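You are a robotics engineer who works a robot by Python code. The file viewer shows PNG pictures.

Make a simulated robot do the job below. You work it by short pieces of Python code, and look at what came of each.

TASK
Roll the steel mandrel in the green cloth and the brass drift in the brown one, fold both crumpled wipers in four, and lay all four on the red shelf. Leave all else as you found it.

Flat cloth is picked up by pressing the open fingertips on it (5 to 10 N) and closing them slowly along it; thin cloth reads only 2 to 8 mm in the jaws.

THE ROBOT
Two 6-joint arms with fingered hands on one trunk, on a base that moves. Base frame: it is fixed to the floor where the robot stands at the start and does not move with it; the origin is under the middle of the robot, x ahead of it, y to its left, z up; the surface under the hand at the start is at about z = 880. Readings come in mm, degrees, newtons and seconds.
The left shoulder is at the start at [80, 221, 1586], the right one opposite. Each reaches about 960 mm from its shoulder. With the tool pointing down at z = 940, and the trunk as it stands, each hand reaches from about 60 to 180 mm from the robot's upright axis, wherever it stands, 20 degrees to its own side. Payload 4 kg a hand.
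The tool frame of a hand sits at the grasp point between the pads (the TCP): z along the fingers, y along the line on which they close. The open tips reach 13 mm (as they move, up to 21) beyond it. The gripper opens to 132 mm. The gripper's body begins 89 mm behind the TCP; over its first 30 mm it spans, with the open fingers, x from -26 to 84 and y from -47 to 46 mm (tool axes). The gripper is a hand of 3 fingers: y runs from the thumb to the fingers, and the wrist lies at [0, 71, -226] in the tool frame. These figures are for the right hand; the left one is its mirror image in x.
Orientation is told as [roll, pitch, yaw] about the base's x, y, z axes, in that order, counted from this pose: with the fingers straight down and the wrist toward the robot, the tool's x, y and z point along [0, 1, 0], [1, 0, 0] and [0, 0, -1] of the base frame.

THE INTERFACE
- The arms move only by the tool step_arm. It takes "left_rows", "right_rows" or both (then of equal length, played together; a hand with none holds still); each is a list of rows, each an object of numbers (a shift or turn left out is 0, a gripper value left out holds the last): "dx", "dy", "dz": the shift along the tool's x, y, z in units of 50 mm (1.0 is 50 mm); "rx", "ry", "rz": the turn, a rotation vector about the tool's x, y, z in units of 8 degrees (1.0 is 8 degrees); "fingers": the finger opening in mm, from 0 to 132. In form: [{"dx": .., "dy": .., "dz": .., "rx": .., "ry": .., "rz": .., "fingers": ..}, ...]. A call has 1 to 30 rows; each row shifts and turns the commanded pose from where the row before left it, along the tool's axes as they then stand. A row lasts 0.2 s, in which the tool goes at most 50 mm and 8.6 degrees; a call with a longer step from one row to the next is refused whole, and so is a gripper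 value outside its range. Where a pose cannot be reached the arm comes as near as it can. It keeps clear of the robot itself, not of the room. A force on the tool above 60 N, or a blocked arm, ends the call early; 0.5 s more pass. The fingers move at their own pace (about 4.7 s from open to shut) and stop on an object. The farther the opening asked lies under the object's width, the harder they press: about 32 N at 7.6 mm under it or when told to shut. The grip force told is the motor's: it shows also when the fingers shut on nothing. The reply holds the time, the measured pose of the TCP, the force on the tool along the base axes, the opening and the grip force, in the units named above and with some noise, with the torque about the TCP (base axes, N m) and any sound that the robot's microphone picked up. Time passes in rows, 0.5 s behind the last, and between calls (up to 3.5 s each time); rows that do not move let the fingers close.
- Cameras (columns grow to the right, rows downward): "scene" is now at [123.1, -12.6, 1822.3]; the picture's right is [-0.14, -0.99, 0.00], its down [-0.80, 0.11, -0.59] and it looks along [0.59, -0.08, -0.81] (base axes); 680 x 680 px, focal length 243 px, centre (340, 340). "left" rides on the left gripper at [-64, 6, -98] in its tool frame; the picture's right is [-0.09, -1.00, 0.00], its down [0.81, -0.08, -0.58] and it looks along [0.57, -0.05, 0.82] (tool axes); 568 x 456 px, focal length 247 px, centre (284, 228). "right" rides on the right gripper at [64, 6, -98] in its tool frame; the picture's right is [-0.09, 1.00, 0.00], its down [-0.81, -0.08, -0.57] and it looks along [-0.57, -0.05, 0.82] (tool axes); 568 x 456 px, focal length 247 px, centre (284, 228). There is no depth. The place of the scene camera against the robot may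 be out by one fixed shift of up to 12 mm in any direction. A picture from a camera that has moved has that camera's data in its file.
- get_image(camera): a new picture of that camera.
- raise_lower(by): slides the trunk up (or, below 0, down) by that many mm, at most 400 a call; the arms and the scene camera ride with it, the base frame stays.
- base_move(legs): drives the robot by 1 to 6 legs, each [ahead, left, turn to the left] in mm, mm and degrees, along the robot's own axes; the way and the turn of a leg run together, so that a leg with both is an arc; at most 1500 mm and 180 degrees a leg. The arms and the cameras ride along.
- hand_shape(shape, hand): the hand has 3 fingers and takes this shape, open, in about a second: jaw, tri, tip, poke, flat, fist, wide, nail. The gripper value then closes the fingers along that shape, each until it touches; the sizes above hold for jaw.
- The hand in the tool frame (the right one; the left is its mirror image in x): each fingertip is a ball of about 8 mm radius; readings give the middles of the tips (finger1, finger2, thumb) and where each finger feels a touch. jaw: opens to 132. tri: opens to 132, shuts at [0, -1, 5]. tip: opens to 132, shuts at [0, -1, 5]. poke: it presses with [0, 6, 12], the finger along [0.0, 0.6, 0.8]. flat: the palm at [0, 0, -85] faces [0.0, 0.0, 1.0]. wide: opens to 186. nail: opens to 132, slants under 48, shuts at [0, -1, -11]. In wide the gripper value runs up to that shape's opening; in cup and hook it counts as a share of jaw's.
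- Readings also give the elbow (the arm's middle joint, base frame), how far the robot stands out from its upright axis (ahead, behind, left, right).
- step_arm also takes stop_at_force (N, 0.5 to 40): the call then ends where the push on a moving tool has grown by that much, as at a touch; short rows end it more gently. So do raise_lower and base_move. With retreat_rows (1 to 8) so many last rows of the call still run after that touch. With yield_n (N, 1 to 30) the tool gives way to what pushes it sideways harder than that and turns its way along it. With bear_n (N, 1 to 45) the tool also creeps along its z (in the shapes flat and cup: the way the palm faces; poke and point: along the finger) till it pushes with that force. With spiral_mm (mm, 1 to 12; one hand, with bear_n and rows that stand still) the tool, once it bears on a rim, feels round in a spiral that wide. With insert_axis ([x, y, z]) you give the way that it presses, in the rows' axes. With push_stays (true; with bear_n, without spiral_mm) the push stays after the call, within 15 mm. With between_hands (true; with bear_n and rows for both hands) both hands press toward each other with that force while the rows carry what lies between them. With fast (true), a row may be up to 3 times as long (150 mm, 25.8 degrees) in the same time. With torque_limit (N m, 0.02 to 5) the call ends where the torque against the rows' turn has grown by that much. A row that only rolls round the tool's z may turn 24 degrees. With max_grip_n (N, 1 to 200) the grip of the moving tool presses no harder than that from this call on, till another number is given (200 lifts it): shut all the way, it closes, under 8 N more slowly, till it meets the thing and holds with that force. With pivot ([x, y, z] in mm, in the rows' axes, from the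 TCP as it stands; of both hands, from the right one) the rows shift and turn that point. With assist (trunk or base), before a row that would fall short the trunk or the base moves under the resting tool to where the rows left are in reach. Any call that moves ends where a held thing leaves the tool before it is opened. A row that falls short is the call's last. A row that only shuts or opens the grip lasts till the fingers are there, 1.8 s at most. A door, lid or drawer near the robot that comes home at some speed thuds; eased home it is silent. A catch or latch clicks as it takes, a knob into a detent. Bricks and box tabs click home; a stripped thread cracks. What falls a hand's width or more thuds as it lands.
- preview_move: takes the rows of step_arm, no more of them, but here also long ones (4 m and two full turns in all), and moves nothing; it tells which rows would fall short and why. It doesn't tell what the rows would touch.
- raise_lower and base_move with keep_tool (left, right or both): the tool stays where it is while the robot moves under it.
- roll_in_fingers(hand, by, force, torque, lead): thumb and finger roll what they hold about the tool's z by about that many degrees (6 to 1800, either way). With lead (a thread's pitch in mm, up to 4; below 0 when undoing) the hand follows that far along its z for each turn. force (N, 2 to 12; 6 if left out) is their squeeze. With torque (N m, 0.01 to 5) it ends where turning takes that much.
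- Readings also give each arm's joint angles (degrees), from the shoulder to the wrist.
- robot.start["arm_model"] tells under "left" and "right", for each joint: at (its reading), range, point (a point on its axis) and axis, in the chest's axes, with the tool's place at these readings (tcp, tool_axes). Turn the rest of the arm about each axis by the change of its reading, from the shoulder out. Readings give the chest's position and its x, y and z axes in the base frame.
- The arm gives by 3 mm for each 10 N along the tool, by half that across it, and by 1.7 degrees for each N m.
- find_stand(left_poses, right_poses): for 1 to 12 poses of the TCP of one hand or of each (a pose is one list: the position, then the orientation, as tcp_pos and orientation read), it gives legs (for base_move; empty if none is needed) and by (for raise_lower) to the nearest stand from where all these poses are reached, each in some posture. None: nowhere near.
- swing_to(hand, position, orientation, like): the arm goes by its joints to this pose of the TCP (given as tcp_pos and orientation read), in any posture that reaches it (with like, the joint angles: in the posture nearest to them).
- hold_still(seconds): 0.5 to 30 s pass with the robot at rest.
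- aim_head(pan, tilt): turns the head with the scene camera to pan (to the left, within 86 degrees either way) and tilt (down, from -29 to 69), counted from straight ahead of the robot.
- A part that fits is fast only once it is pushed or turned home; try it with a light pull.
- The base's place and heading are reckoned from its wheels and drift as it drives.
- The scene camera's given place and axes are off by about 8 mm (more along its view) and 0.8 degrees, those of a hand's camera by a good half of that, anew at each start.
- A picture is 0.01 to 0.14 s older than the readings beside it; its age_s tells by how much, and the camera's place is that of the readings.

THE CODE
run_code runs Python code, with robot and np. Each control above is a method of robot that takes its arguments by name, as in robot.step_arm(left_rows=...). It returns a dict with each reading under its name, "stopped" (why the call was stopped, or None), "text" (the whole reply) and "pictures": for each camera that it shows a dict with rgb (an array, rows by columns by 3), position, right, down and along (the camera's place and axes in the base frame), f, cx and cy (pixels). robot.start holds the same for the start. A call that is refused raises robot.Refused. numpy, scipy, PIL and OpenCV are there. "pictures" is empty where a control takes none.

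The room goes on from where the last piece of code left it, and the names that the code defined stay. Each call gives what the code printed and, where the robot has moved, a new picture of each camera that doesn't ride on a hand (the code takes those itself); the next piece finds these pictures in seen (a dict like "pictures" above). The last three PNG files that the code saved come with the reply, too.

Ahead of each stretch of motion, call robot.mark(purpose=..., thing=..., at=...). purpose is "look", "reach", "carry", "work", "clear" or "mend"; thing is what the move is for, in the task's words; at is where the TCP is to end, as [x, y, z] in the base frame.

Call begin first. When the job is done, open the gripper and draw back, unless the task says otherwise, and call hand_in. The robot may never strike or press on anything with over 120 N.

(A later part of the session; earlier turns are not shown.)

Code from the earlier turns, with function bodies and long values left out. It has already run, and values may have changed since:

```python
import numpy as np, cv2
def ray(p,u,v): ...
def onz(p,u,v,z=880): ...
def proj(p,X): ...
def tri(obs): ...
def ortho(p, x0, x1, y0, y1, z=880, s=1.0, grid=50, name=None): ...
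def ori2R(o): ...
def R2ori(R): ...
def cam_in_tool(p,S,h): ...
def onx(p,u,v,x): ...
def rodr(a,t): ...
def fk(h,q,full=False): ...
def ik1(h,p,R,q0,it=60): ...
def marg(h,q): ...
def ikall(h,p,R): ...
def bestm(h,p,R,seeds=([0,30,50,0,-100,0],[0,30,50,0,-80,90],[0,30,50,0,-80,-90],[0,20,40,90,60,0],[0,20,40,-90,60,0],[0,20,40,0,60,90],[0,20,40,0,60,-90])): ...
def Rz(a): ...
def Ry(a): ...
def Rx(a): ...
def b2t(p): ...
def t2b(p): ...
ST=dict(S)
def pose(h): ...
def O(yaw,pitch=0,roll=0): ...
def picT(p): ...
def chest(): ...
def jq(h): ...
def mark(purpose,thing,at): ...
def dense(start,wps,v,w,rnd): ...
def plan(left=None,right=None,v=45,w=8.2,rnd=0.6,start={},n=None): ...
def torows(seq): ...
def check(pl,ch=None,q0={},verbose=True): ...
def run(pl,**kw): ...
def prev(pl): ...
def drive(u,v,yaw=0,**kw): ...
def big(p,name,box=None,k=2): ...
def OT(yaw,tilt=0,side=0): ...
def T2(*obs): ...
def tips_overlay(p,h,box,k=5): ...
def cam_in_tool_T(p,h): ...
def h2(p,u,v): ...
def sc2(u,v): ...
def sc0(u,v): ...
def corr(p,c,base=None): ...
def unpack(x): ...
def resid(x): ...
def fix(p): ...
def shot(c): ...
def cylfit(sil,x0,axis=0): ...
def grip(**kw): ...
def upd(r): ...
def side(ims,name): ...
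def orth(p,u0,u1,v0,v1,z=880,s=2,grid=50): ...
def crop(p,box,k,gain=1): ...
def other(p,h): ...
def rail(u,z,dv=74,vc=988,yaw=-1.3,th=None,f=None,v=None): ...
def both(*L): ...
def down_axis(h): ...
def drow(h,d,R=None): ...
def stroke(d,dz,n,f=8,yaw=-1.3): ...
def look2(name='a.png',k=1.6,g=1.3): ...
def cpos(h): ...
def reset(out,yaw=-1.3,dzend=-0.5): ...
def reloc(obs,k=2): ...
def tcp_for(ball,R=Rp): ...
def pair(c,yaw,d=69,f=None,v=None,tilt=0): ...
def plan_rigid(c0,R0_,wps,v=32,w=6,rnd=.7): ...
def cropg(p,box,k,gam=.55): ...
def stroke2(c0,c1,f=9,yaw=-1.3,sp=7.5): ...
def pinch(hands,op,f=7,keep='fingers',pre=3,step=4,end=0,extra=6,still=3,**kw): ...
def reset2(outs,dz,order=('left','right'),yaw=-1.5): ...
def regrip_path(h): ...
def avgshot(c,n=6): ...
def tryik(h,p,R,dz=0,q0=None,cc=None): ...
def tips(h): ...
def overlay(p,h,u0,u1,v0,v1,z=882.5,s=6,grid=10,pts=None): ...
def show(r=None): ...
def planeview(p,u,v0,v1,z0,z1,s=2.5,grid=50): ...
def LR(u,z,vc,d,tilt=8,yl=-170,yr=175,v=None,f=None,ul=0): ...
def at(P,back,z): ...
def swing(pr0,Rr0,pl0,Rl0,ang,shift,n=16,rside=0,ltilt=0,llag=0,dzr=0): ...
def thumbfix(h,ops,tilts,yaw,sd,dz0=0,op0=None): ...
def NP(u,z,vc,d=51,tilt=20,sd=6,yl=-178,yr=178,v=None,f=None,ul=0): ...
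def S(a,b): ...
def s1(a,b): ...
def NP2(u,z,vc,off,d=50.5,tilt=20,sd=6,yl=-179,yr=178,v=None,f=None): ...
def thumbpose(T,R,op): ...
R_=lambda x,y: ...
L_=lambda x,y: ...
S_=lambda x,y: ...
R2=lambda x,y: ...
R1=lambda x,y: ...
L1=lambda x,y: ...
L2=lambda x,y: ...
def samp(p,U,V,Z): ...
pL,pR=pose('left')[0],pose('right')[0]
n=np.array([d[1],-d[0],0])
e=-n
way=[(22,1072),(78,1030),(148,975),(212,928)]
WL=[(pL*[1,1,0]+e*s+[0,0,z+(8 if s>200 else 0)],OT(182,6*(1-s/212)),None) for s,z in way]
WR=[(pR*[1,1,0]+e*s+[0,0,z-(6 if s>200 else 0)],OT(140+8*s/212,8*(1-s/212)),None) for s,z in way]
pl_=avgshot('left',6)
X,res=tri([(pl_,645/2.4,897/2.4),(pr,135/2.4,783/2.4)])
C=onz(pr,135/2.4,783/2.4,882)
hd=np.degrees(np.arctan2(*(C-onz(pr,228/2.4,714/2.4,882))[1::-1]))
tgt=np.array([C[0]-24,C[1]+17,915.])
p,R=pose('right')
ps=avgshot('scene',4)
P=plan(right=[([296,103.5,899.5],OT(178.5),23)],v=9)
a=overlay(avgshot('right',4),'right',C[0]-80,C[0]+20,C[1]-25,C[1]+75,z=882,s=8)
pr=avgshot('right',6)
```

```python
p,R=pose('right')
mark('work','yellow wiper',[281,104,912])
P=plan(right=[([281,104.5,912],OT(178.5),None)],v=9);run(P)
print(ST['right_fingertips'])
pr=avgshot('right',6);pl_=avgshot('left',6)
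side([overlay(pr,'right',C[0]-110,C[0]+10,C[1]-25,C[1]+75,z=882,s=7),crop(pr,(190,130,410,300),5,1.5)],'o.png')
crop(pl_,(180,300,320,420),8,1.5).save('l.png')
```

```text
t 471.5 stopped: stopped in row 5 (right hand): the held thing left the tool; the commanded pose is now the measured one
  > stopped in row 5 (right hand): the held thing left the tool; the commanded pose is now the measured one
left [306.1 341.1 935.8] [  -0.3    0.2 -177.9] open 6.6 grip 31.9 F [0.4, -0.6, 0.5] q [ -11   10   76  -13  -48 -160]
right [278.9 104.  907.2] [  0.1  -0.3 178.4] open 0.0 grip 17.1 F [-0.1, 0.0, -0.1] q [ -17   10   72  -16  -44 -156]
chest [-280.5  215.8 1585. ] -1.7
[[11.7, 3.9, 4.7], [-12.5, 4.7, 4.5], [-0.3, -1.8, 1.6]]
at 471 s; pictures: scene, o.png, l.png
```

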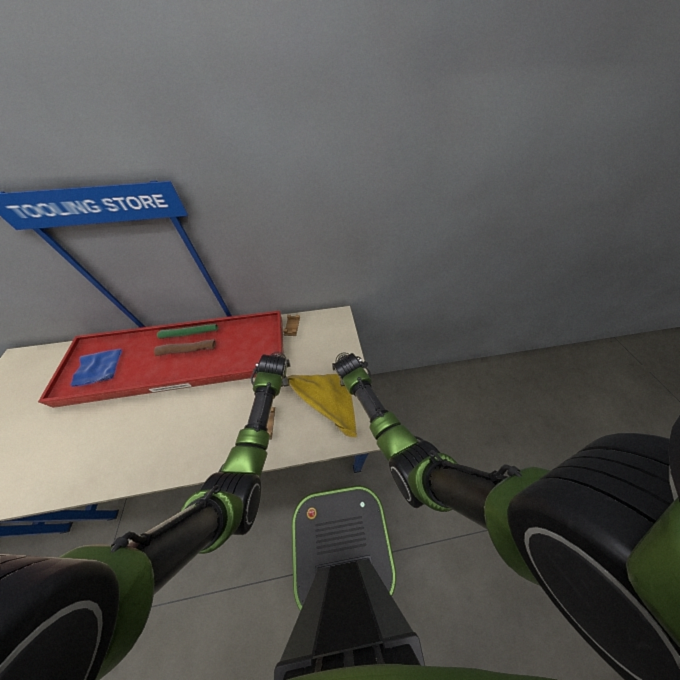

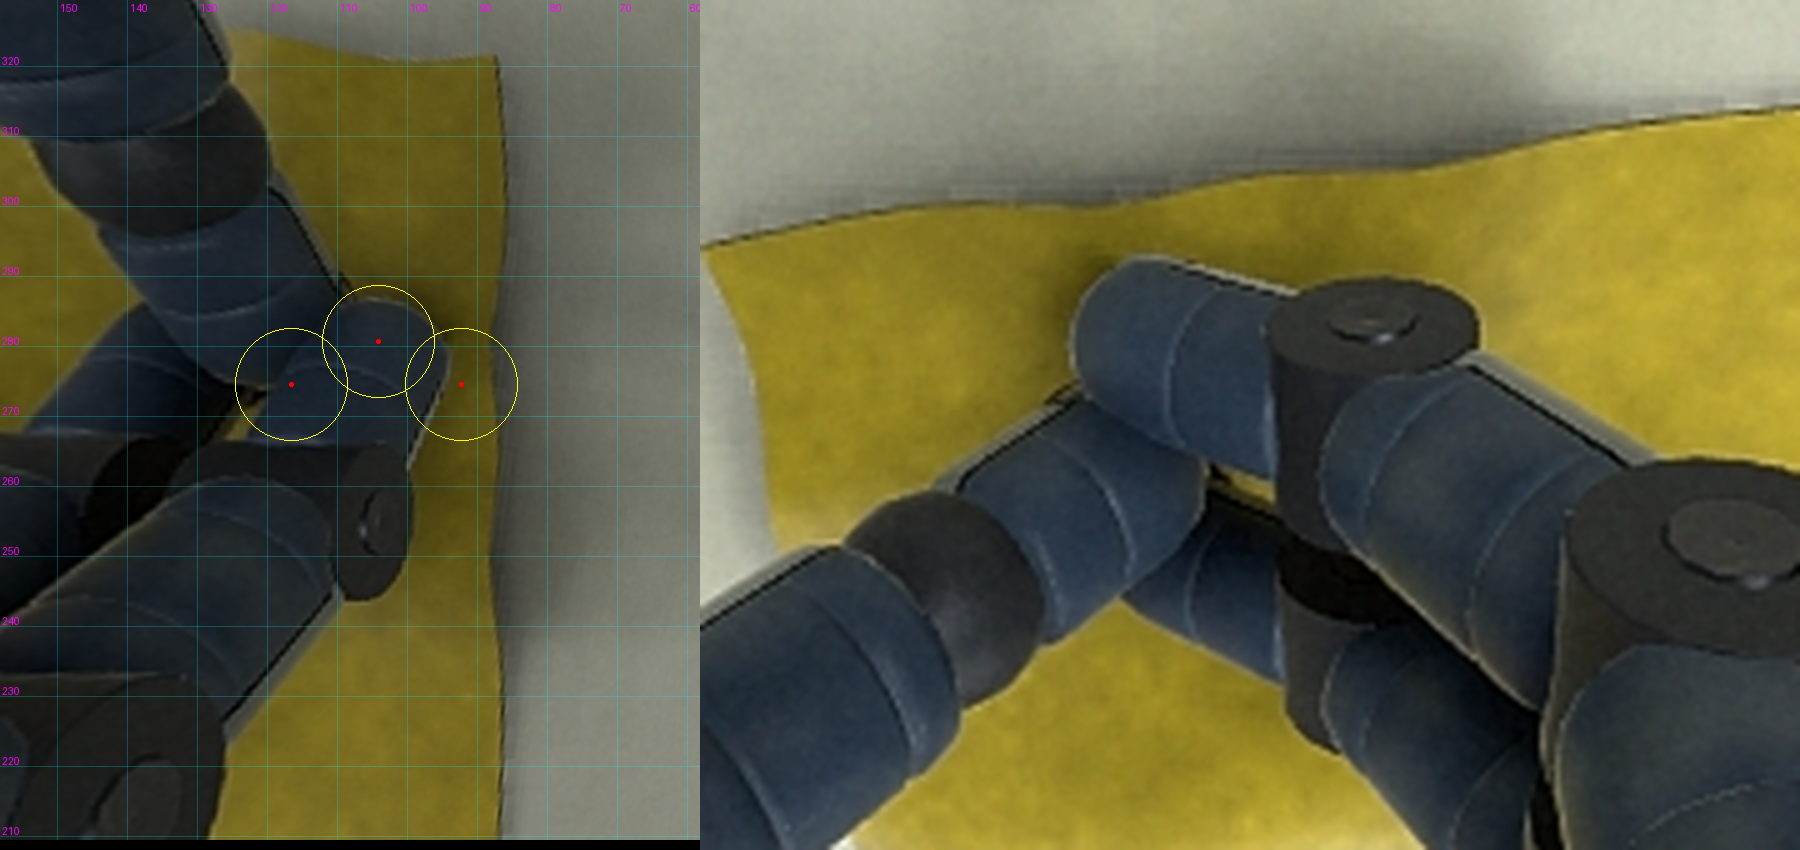

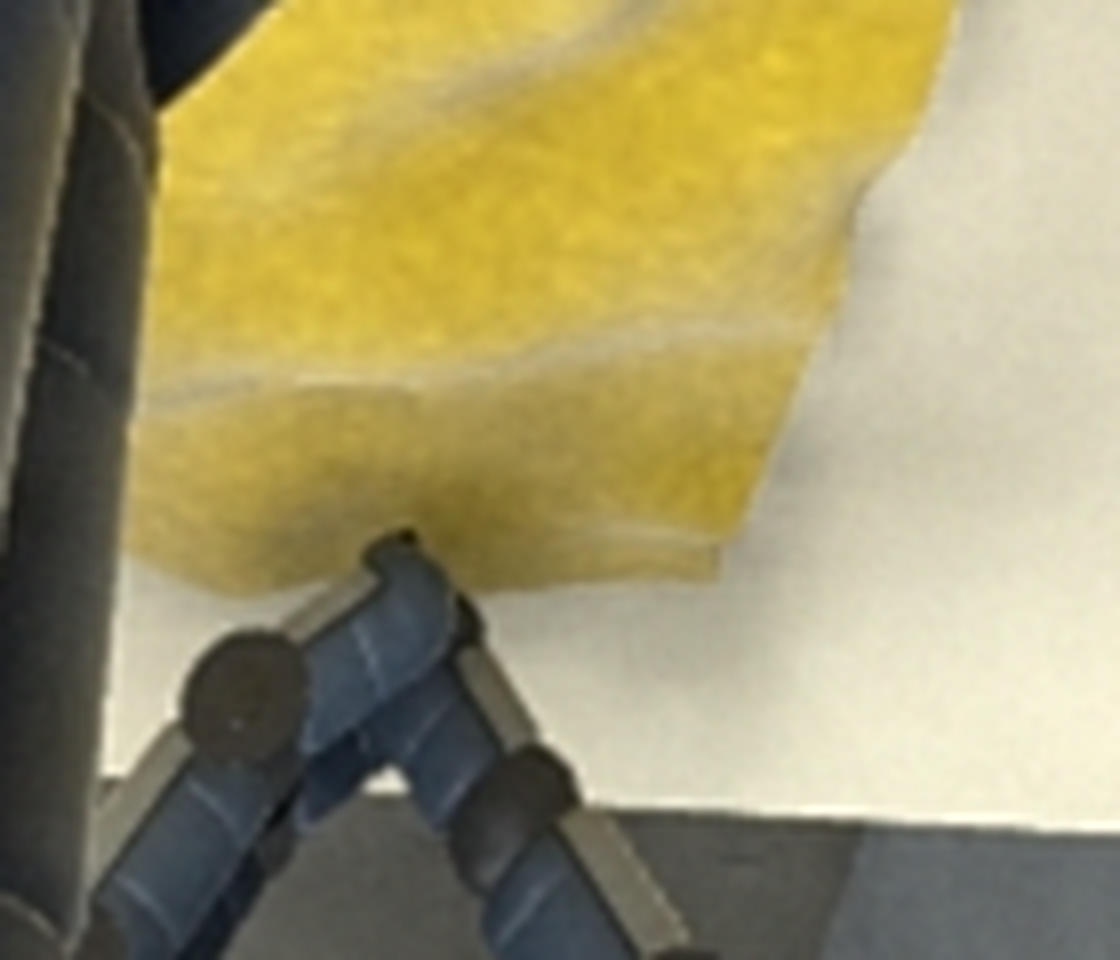

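```python
mark('mend','yellow wiper',[294,103.5,898])
P=plan(right=[([290,103.5,910],OT(178.5,1),26,4),([294,103.5,898],OT(178.5,1),26,8)],v=9);run(P)
a=overlay(avgshot('right',4),'right',C[0]-80,C[0]+20,C[1]-25,C[1]+75,z=882,s=8)
pinch(['right'],26,f=8,pre=4,still=6,step=3.3)
pr=avgshot('right',6)
side([a,crop(pr,(190,130,370,290),5,1.5)],'o.png')
```

```text
t 473.4 stopped: None
left [306.2 341.  935.8] [  -0.3    0.2 -177.9] open 6.6 grip 31.9 F [0.5, -0.7, 0.7] q [ -11   10   76  -13  -48 -160]
right [294.  103.4 898.1] [ -0.2   1.  178.4] open 26.7 grip 0.1 F [-0.1, 0.1, -0.1] q [ -16   12   67  -16  -40 -155]
chest [-280.3  215.8 1585. ] -1.7
t 477.4 stopped: None
left [305.8 341.2 935.9] [  -0.3    0.2 -177.9] open 6.6 grip 32.2 F [0.0, -0.9, 0.6] q [ -11   10   76  -13  -48 -160]
right [278.7 104.9 891.3] [ -0.3   1.4 178.5] open 10.7 grip 31.4 F [2.0, -0.8, 8.9] q [ -17   10   69  -17  -40 -154]
chest [-281.5  216.  1585.1] -1.7
right tips [[12.2, 5.7, 1.0], [-12.7, 5.6, 2.1], [-0.2, -6.0, -0.3]] touch None
at 478 s; pictures: scene, o.png
```

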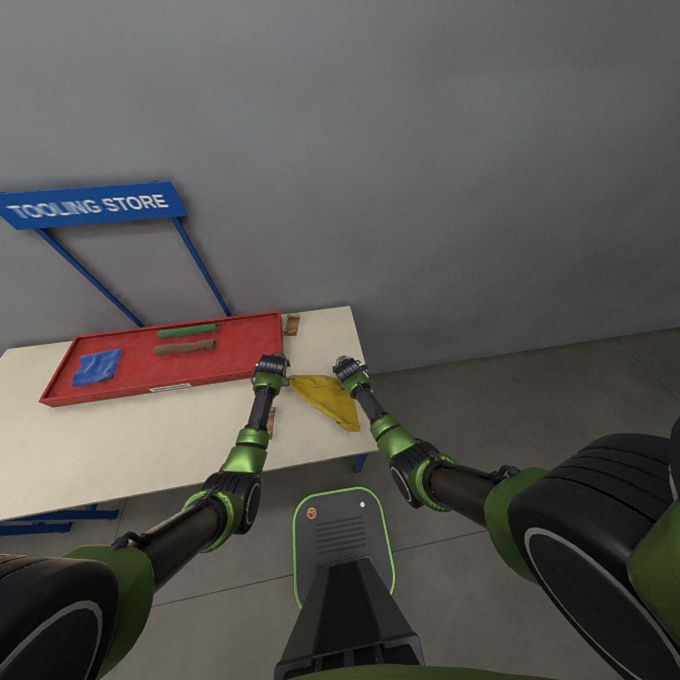

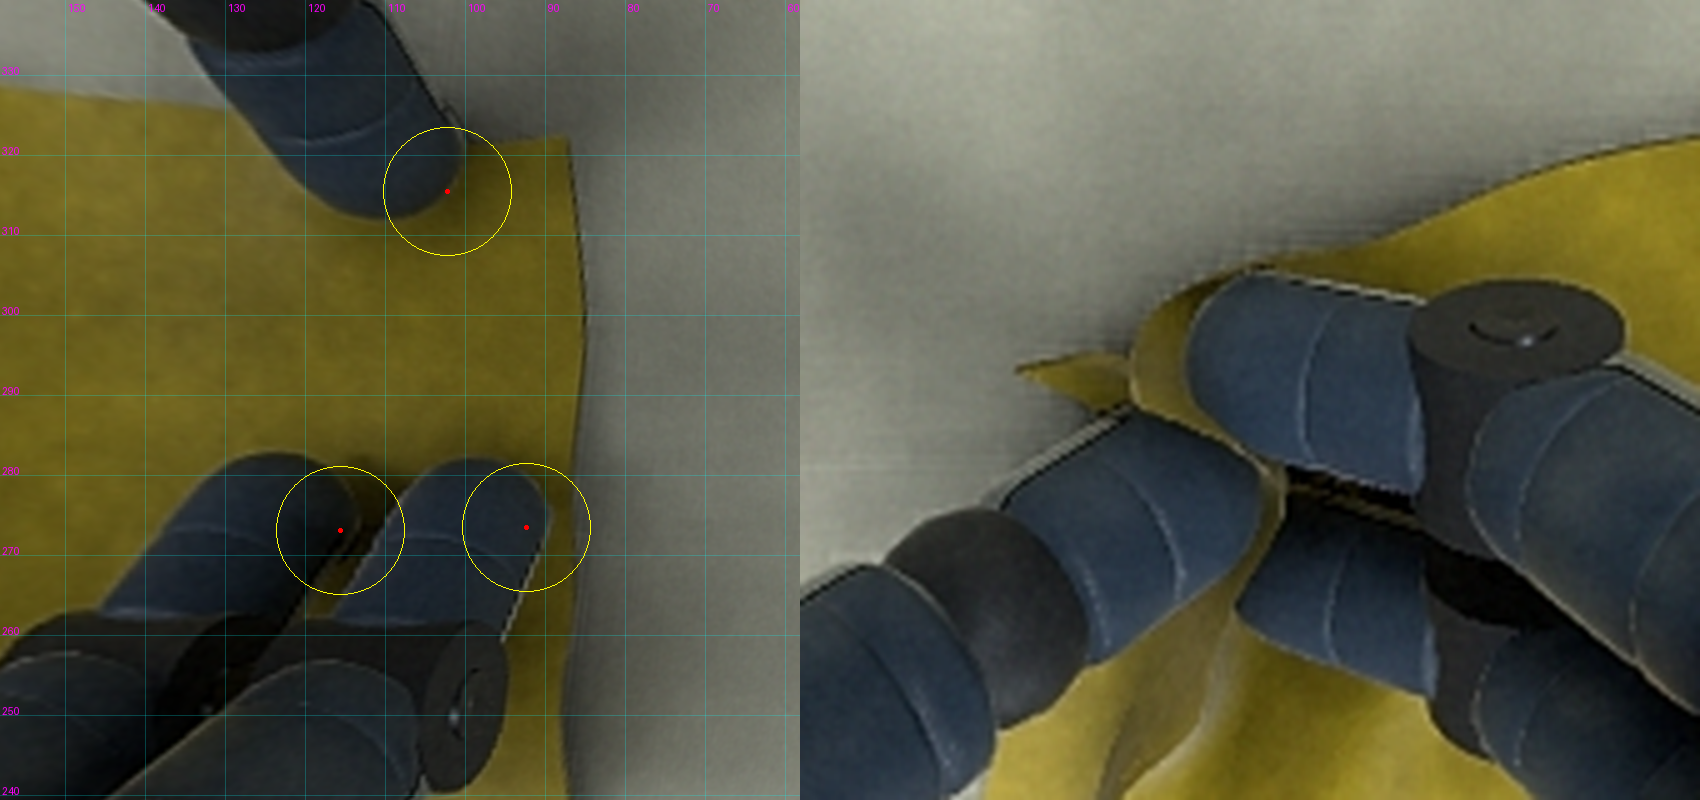

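```python
P=plan(**both(LR(300,990,215,119,3,-178,177,v=22),LR(360,1130,188,121,10,-178,177),LR(480,1195,173,121,12,-178,177)),v=30)
check(P);print([round(np.linalg.norm(a[0]-b[0])) for a,b in zip(P['left'],P['right'])])
mark('work','yellow wiper',[480,52,1195])
run(P)
pl_=avgshot('left',6);ps=avgshot('scene',6);pr=avgshot('right',6)
side([crop(pl_,(100,60,460,456),2.5,1.3),crop(pr,(100,60,460,456),2.5,1.3)],'l.png');crop(ps,(250,250,430,400),7,1.3).save('s.png')
```

```text
left rows 18 err 0.0 margin 9.3 jump 4 qend [ -12   36   76  -14  -62 -163] wrist [ 364.  291. 1396.]
right rows 18 err 0.0 margin 2.0 jump 4 qend [  -8   36   76   -8  -60 -170] wrist [ 364.   56. 1396.]
arm gap 228
[242, 242, 241, 240, 238, 237, 236, 235, 236, 237, 238, 239, 240, 241, 241, 241, 242, 242, 242]
t 481.7 stopped: None
left [ 479.9  293.9 1195.2] [   0.3   12.  -177.9] open 6.2 grip 32.0 F [0.1, -1.1, 0.0] q [ -13   35   79  -14  -64 -163]
right [ 479.1   52.  1189.5] [ -0.3  11.6 177.1] open 10.3 grip 32.3 F [0.3, -0.1, 0.0] q [  -8   35   78   -8  -62 -170]
chest [-278.8  215.4 1585. ] -1.7
at 483 s; pictures: scene, l.png, s.png
```

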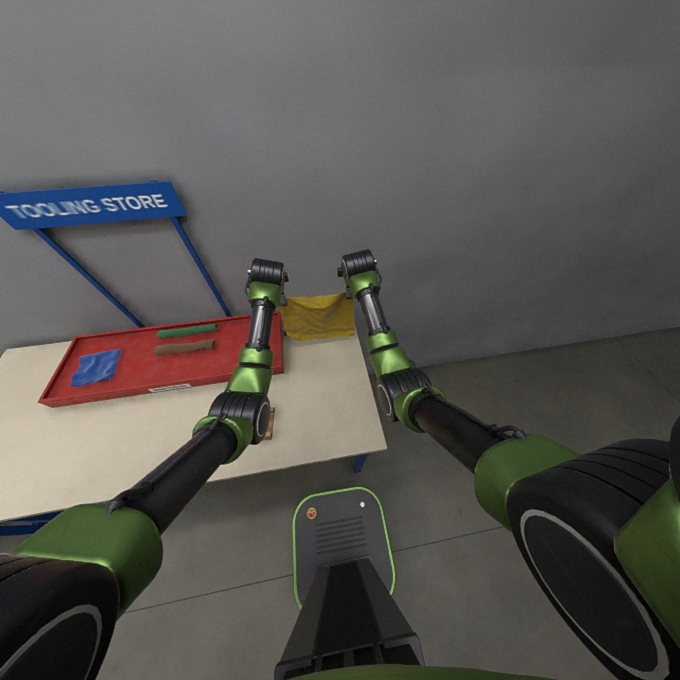

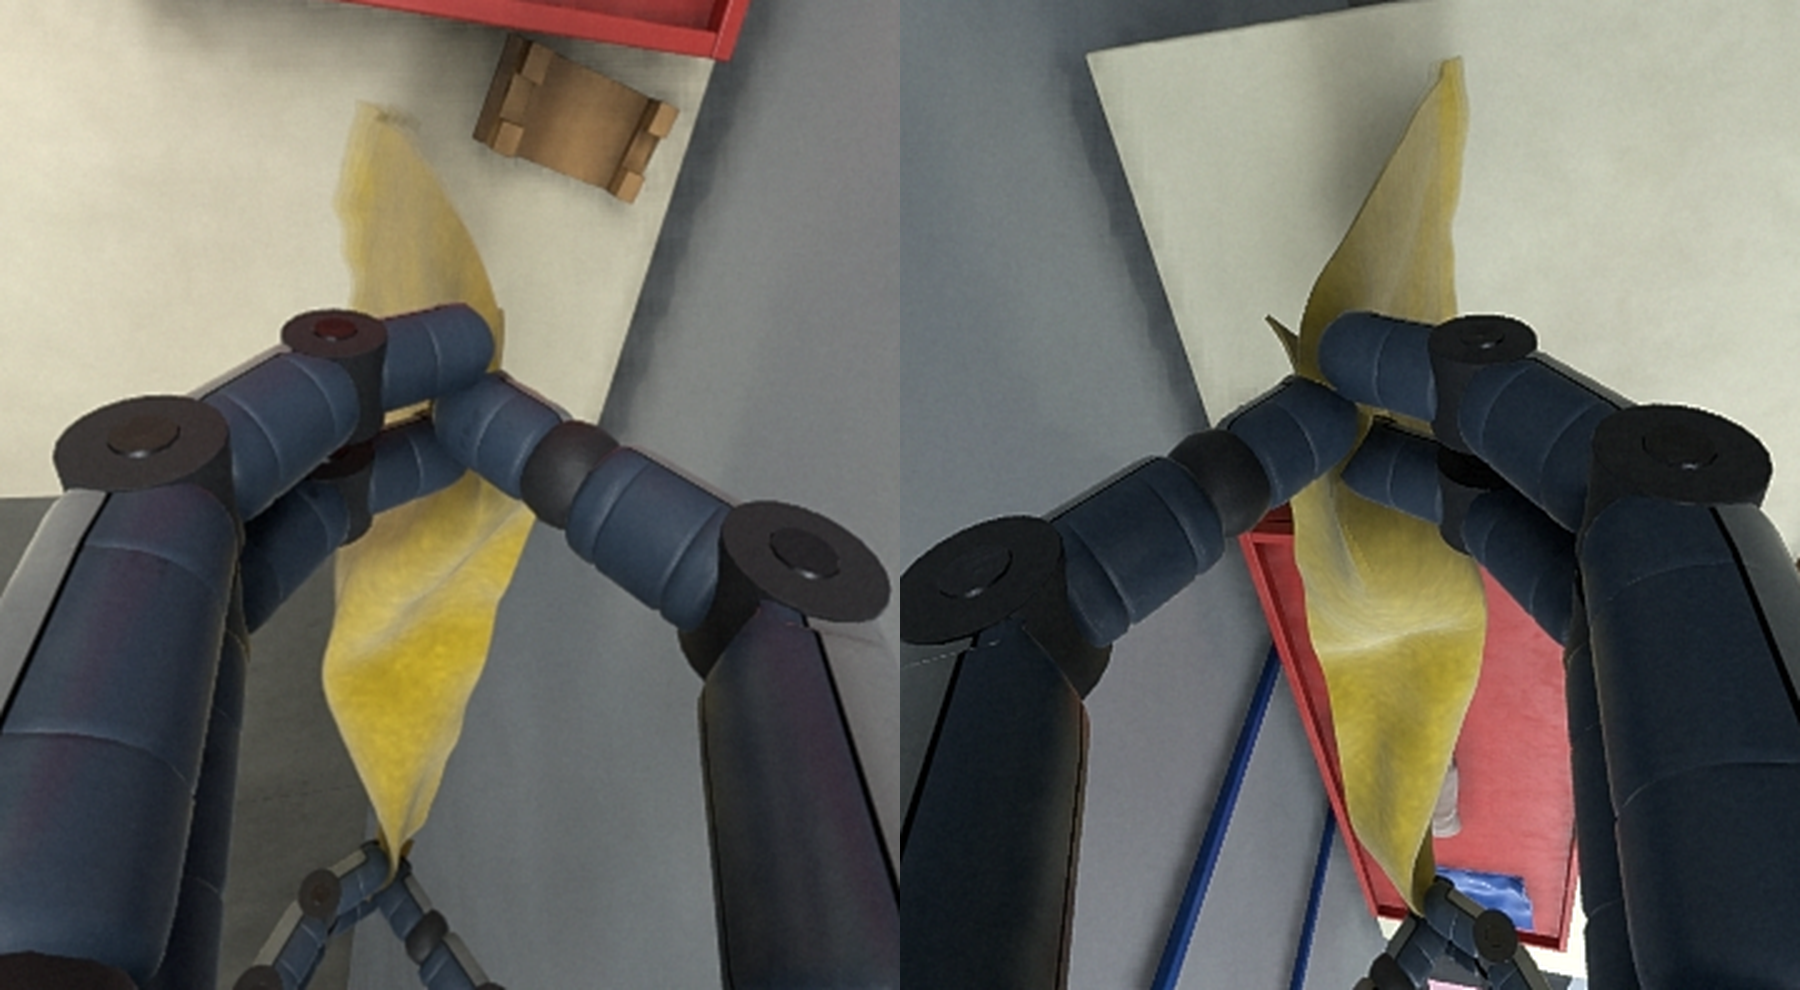

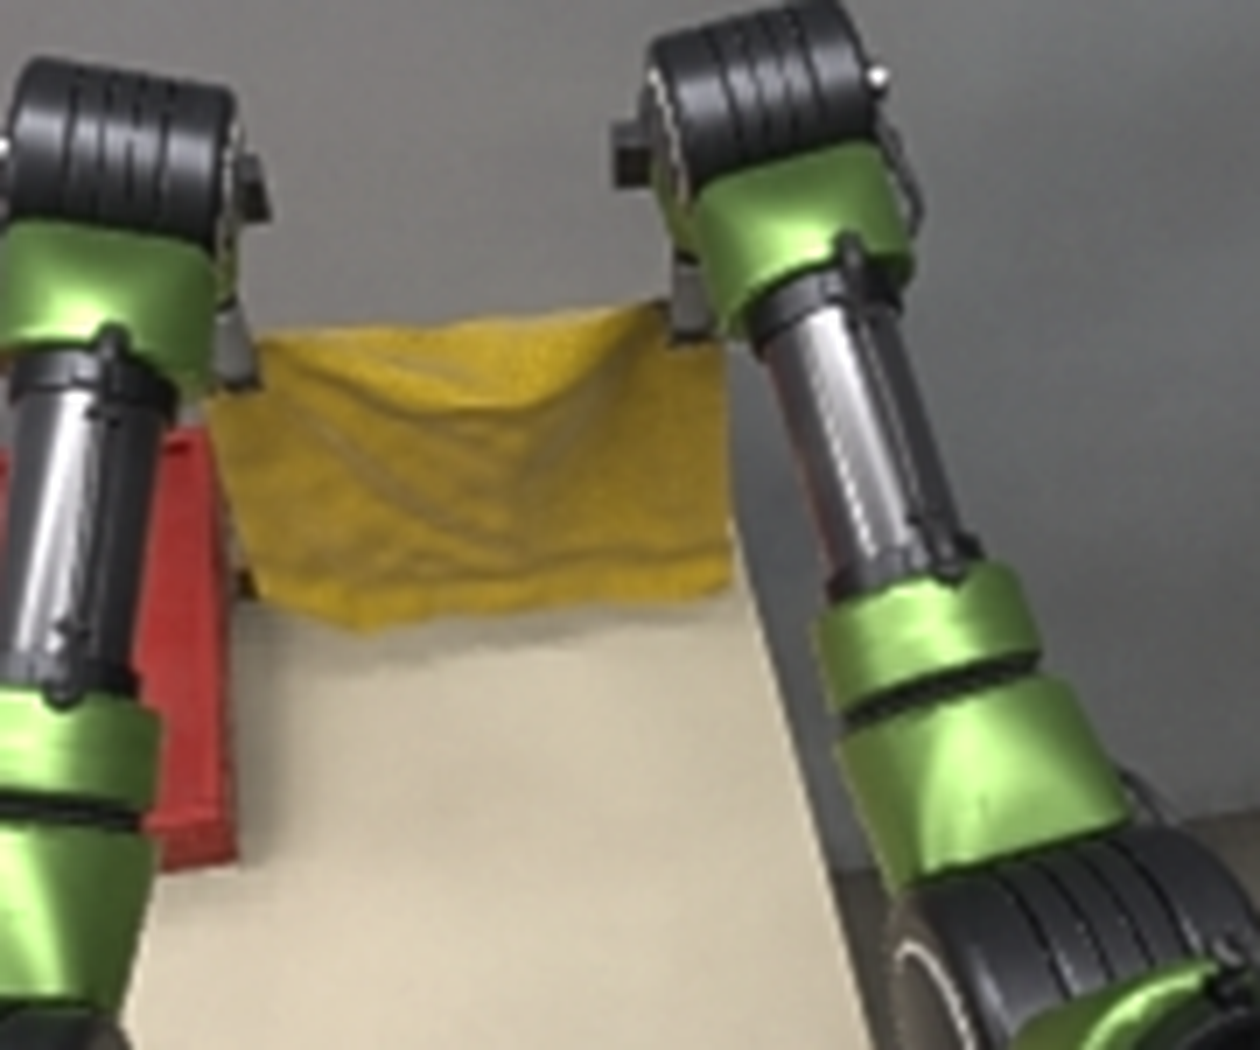

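```python
pl_=avgshot('left',5);ps=avgshot('scene',8);pr=avgshot('right',5)
side([crop(pl_,(210,80,330,220),7,1.5),crop(pr,(240,70,360,210),7,1.5)],'l.png');crop(ps,(270,285,370,350),14,1.6).save('s.png')
planeview(ps,480,0,360,880,1200)
```

```text
at 484 s; pictures: l.png, s.png
```

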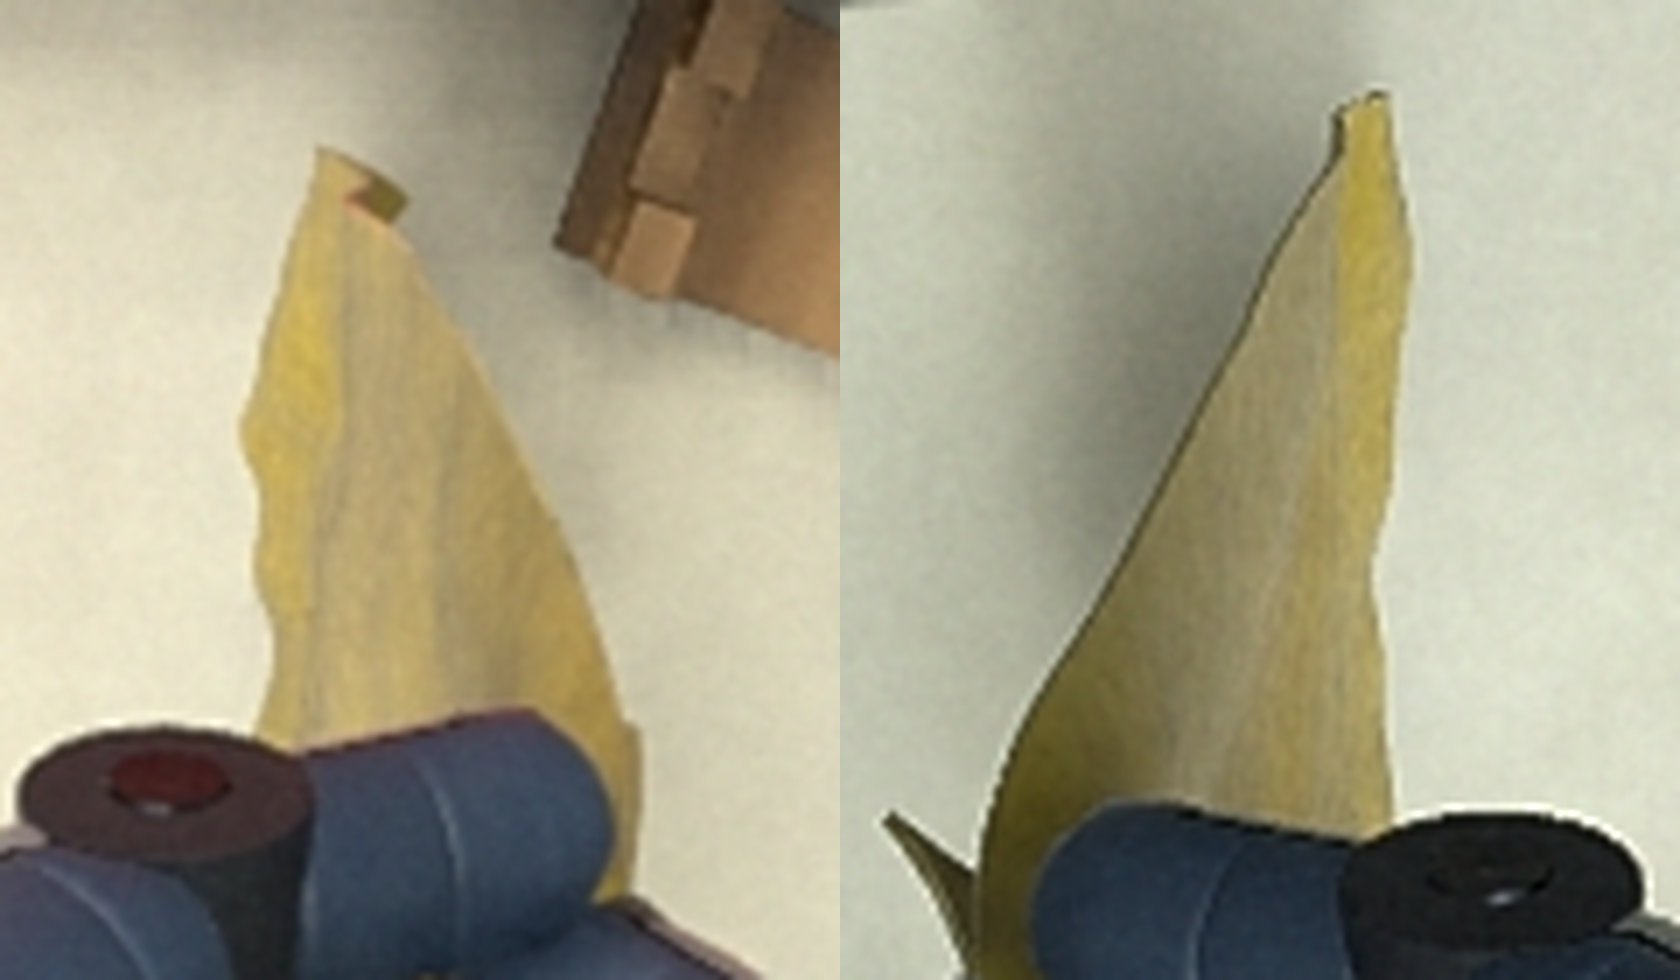

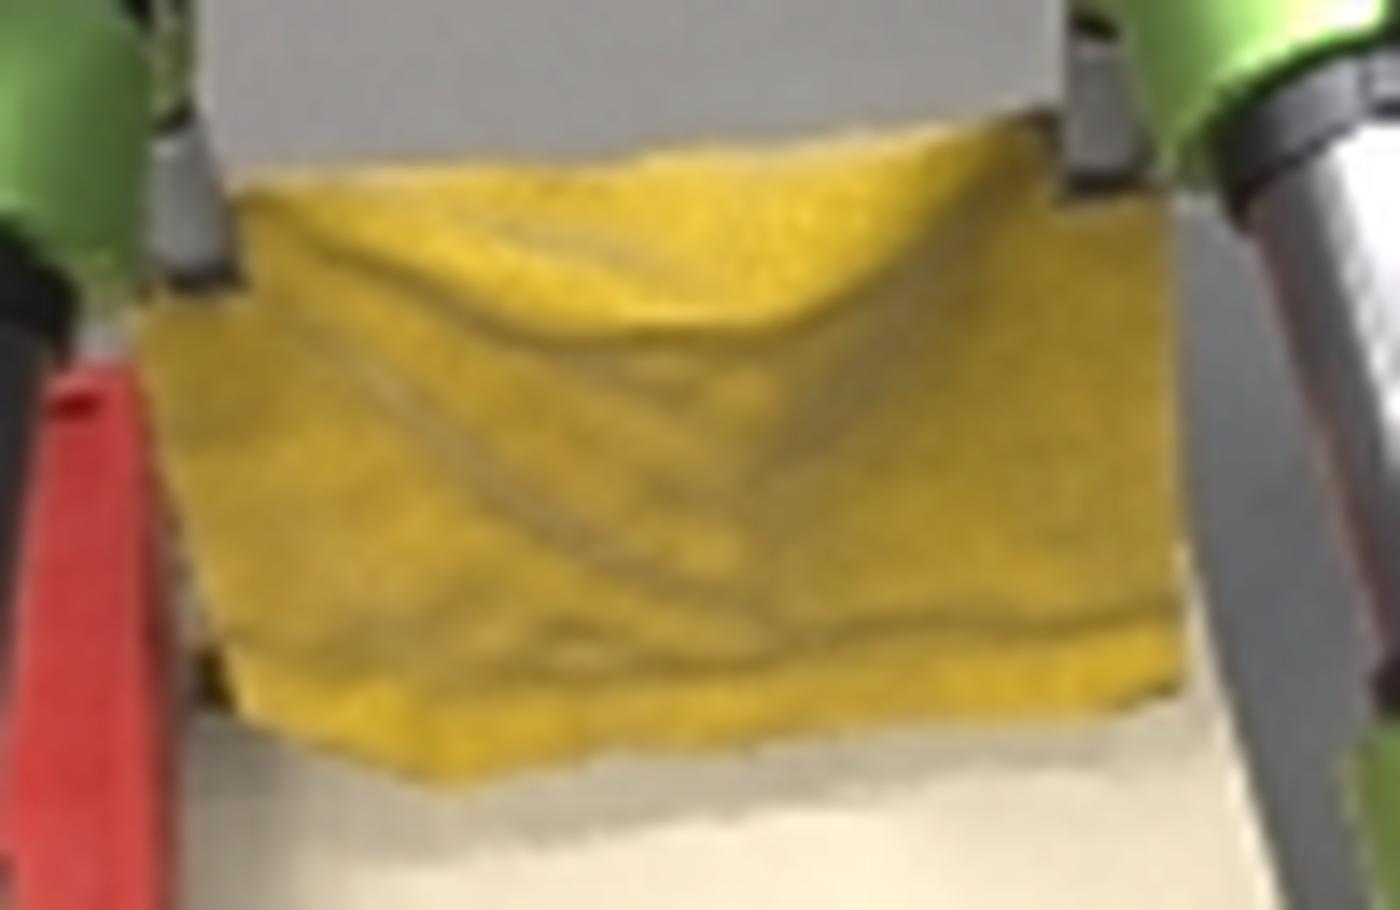

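```python
P=plan(**both(LR(478,1150,173,122,11,-178,177,v=16),LR(392,1110,173,122.5,9,-178,177,v=24),LR(282,1042,173,122.5,6,-178,177,v=28),LR(135,945,173,122.5,3,-178,177,v=28)),v=28)
check(P)
mark('work','yellow wiper',[135,50,945])
run(P)
pl_=avgshot('left',5);ps=avgshot('scene',8);pr=avgshot('right',5)
big(pl_,'l.png',None,2.4);big(pr,'r.png',None,2.4)
orth(ps,80,480,-20,380,882,2.5,20).save('s.png')
```

```text
left rows 21 err 0.0 margin 9.3 jump 4 qend [ -28  -14  102  -26  -52 -139] wrist [  53.  293. 1162.]
right rows 21 err 0.0 margin 1.9 jump 4 qend [ -15  -16  104  -15  -47 -158] wrist [  53.   54. 1162.]
arm gap 234
t 489.0 stopped: None
left [135.4 296.4 945. ] [   0.     3.2 -177.9] open 6.2 grip 31.6 F [0.7, -0.6, 1.0] q [ -28  -14  103  -27  -53 -139]
right [134.2  52.1 945. ] [ -0.4   3.  176.8] open 10.3 grip 32.1 F [-0.3, 0.0, 0.1] q [ -15  -17  105  -15  -47 -157]
chest [-282.5  215.6 1585. ] -1.7
at 489 s; pictures: scene, l.png, r.png, s.png
```

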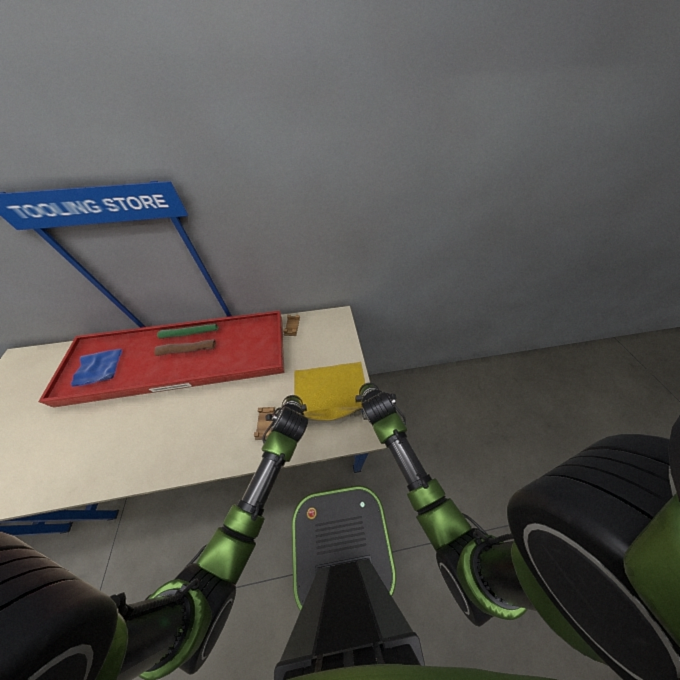

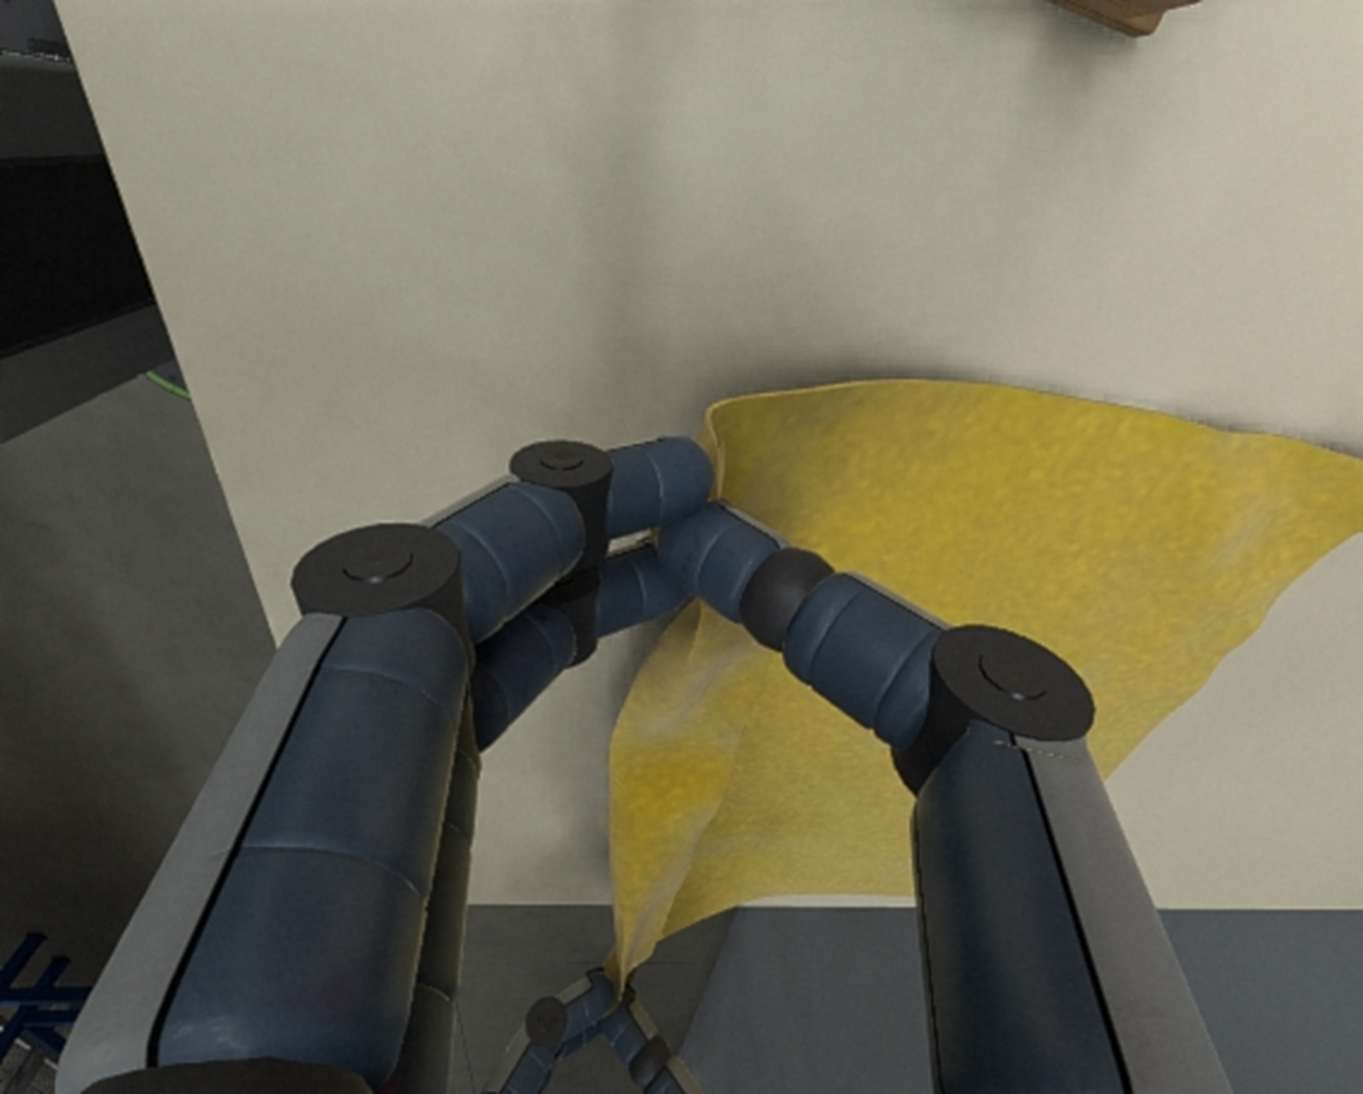

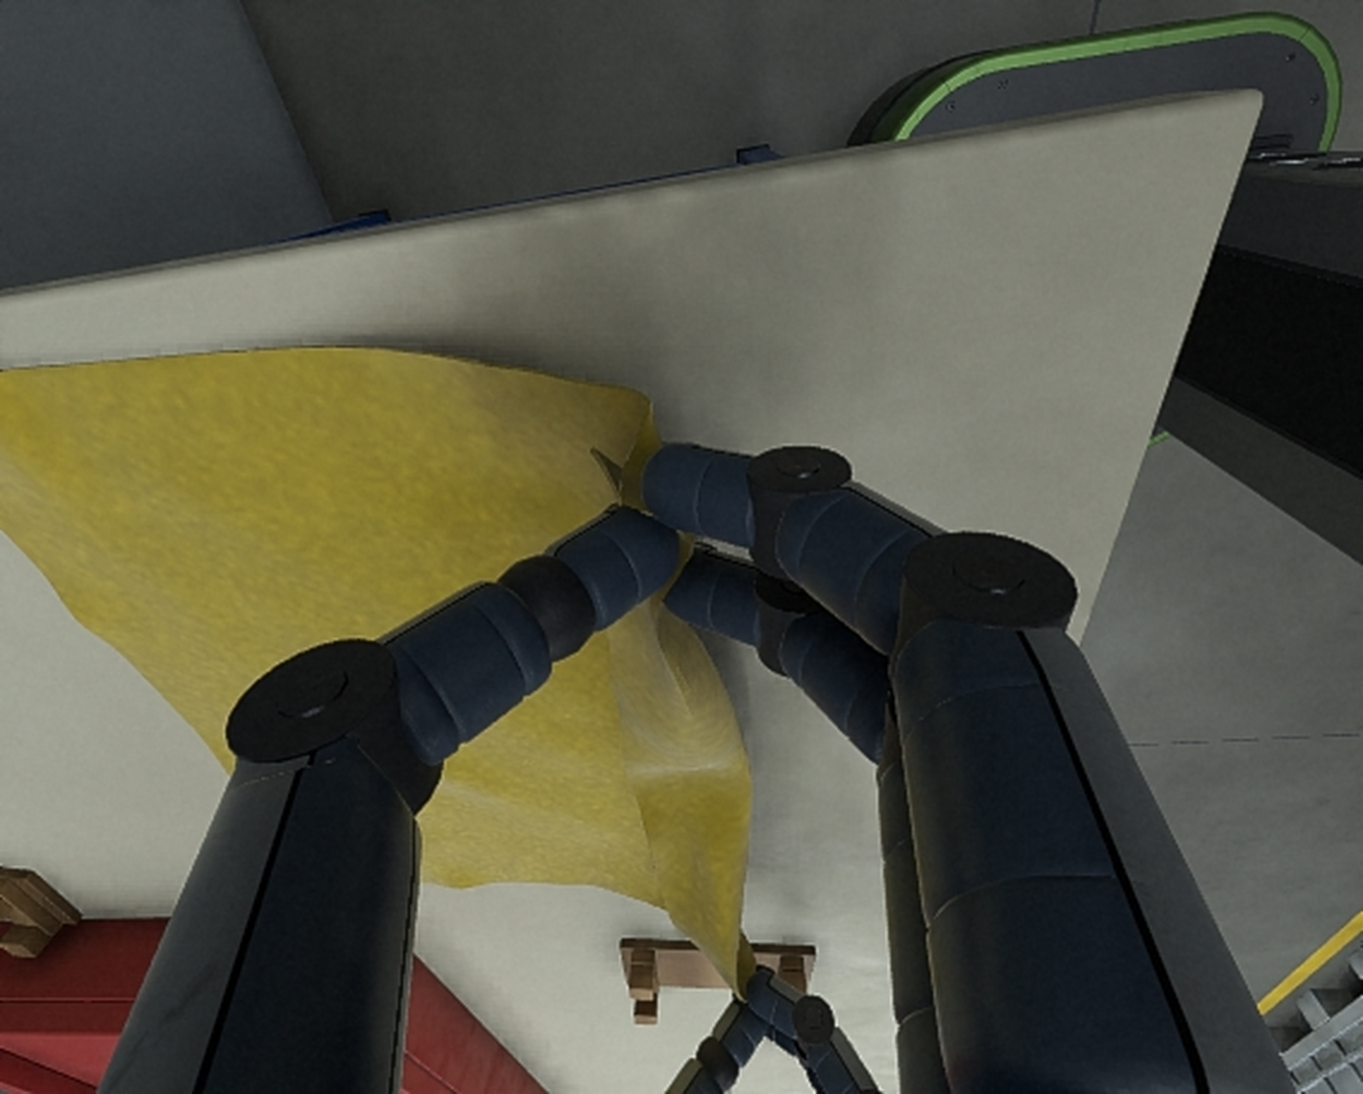

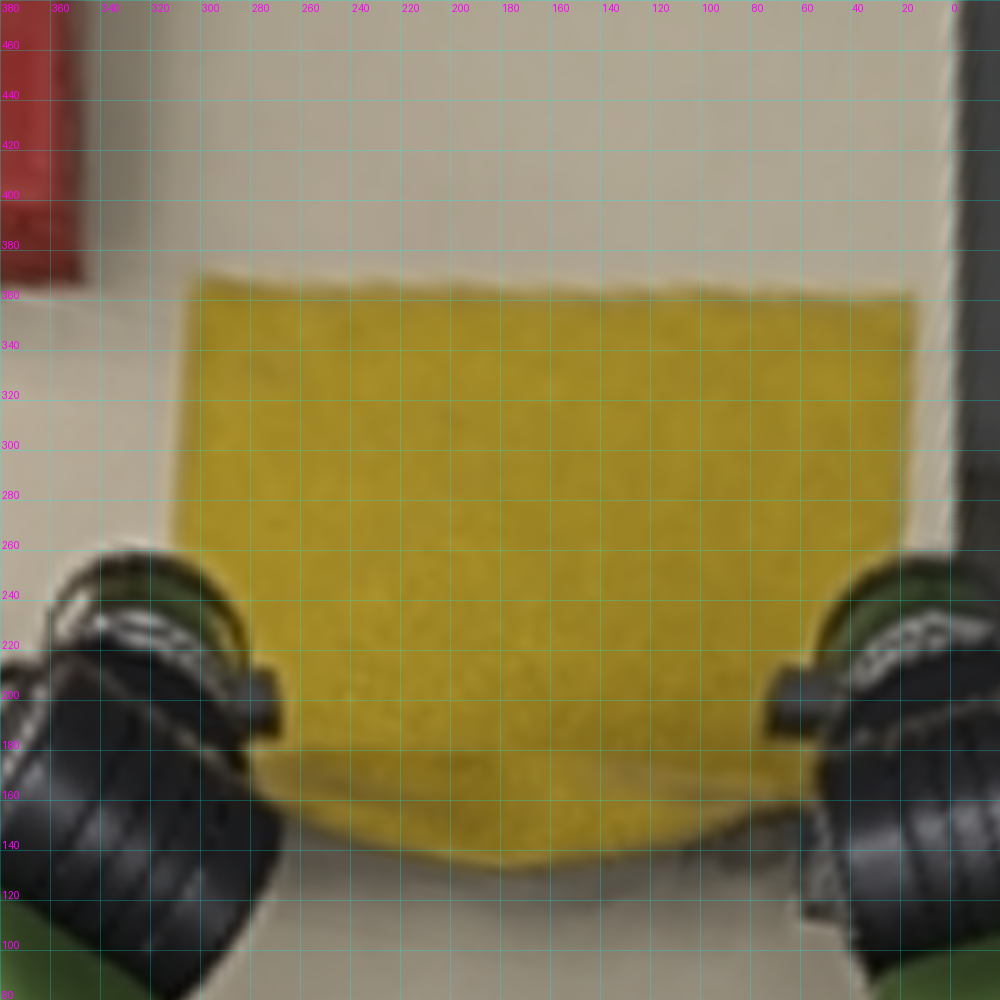

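```python
P=plan(**both(LR(165,972,172,125,3,-179,177,v=14,ul=1),LR(225,986,169,126.5,2,-180,177,v=18,ul=3),LR(285,966,165,126.5,1,179,177,v=18,ul=5),LR(314,932,164,126.5,0,178,177,v=12,ul=6)),v=18)
check(P)
mark('work','yellow wiper',[308,38,932])
run(P)
pl_=avgshot('left',5);ps=avgshot('scene',8);pr=avgshot('right',5)
big(pl_,'l.png',None,2.4);big(pr,'r.png',None,2.4)
orth(ps,160,440,-20,380,882,3,20).save('s.png')
```

```text
left rows 17 err 0.0 margin 14.2 jump 4 qend [ -16   16   67  -14  -44 -158] wrist [ 249.  293. 1153.]
right rows 17 err 0.0 margin 4.7 jump 4 qend [  -8   13   71   -8  -44 -167] wrist [ 237.   41. 1153.]
arm gap 238
t 492.8 stopped: None
left [319.6 289.2 931.3] [  0.4   0.  177.8] open 6.2 grip 31.6 F [0.2, -0.9, 0.6] q [ -16   14   70  -13  -46 -159]
right [308.4  37.3 931.7] [  0.2   0.1 176.9] open 10.3 grip 32.4 F [-0.3, -0.2, 0.1] q [  -8   11   74   -9  -46 -167]
chest [-280.3  215.4 1585. ] -1.7
at 493 s; pictures: scene, l.png, r.png, s.png
```

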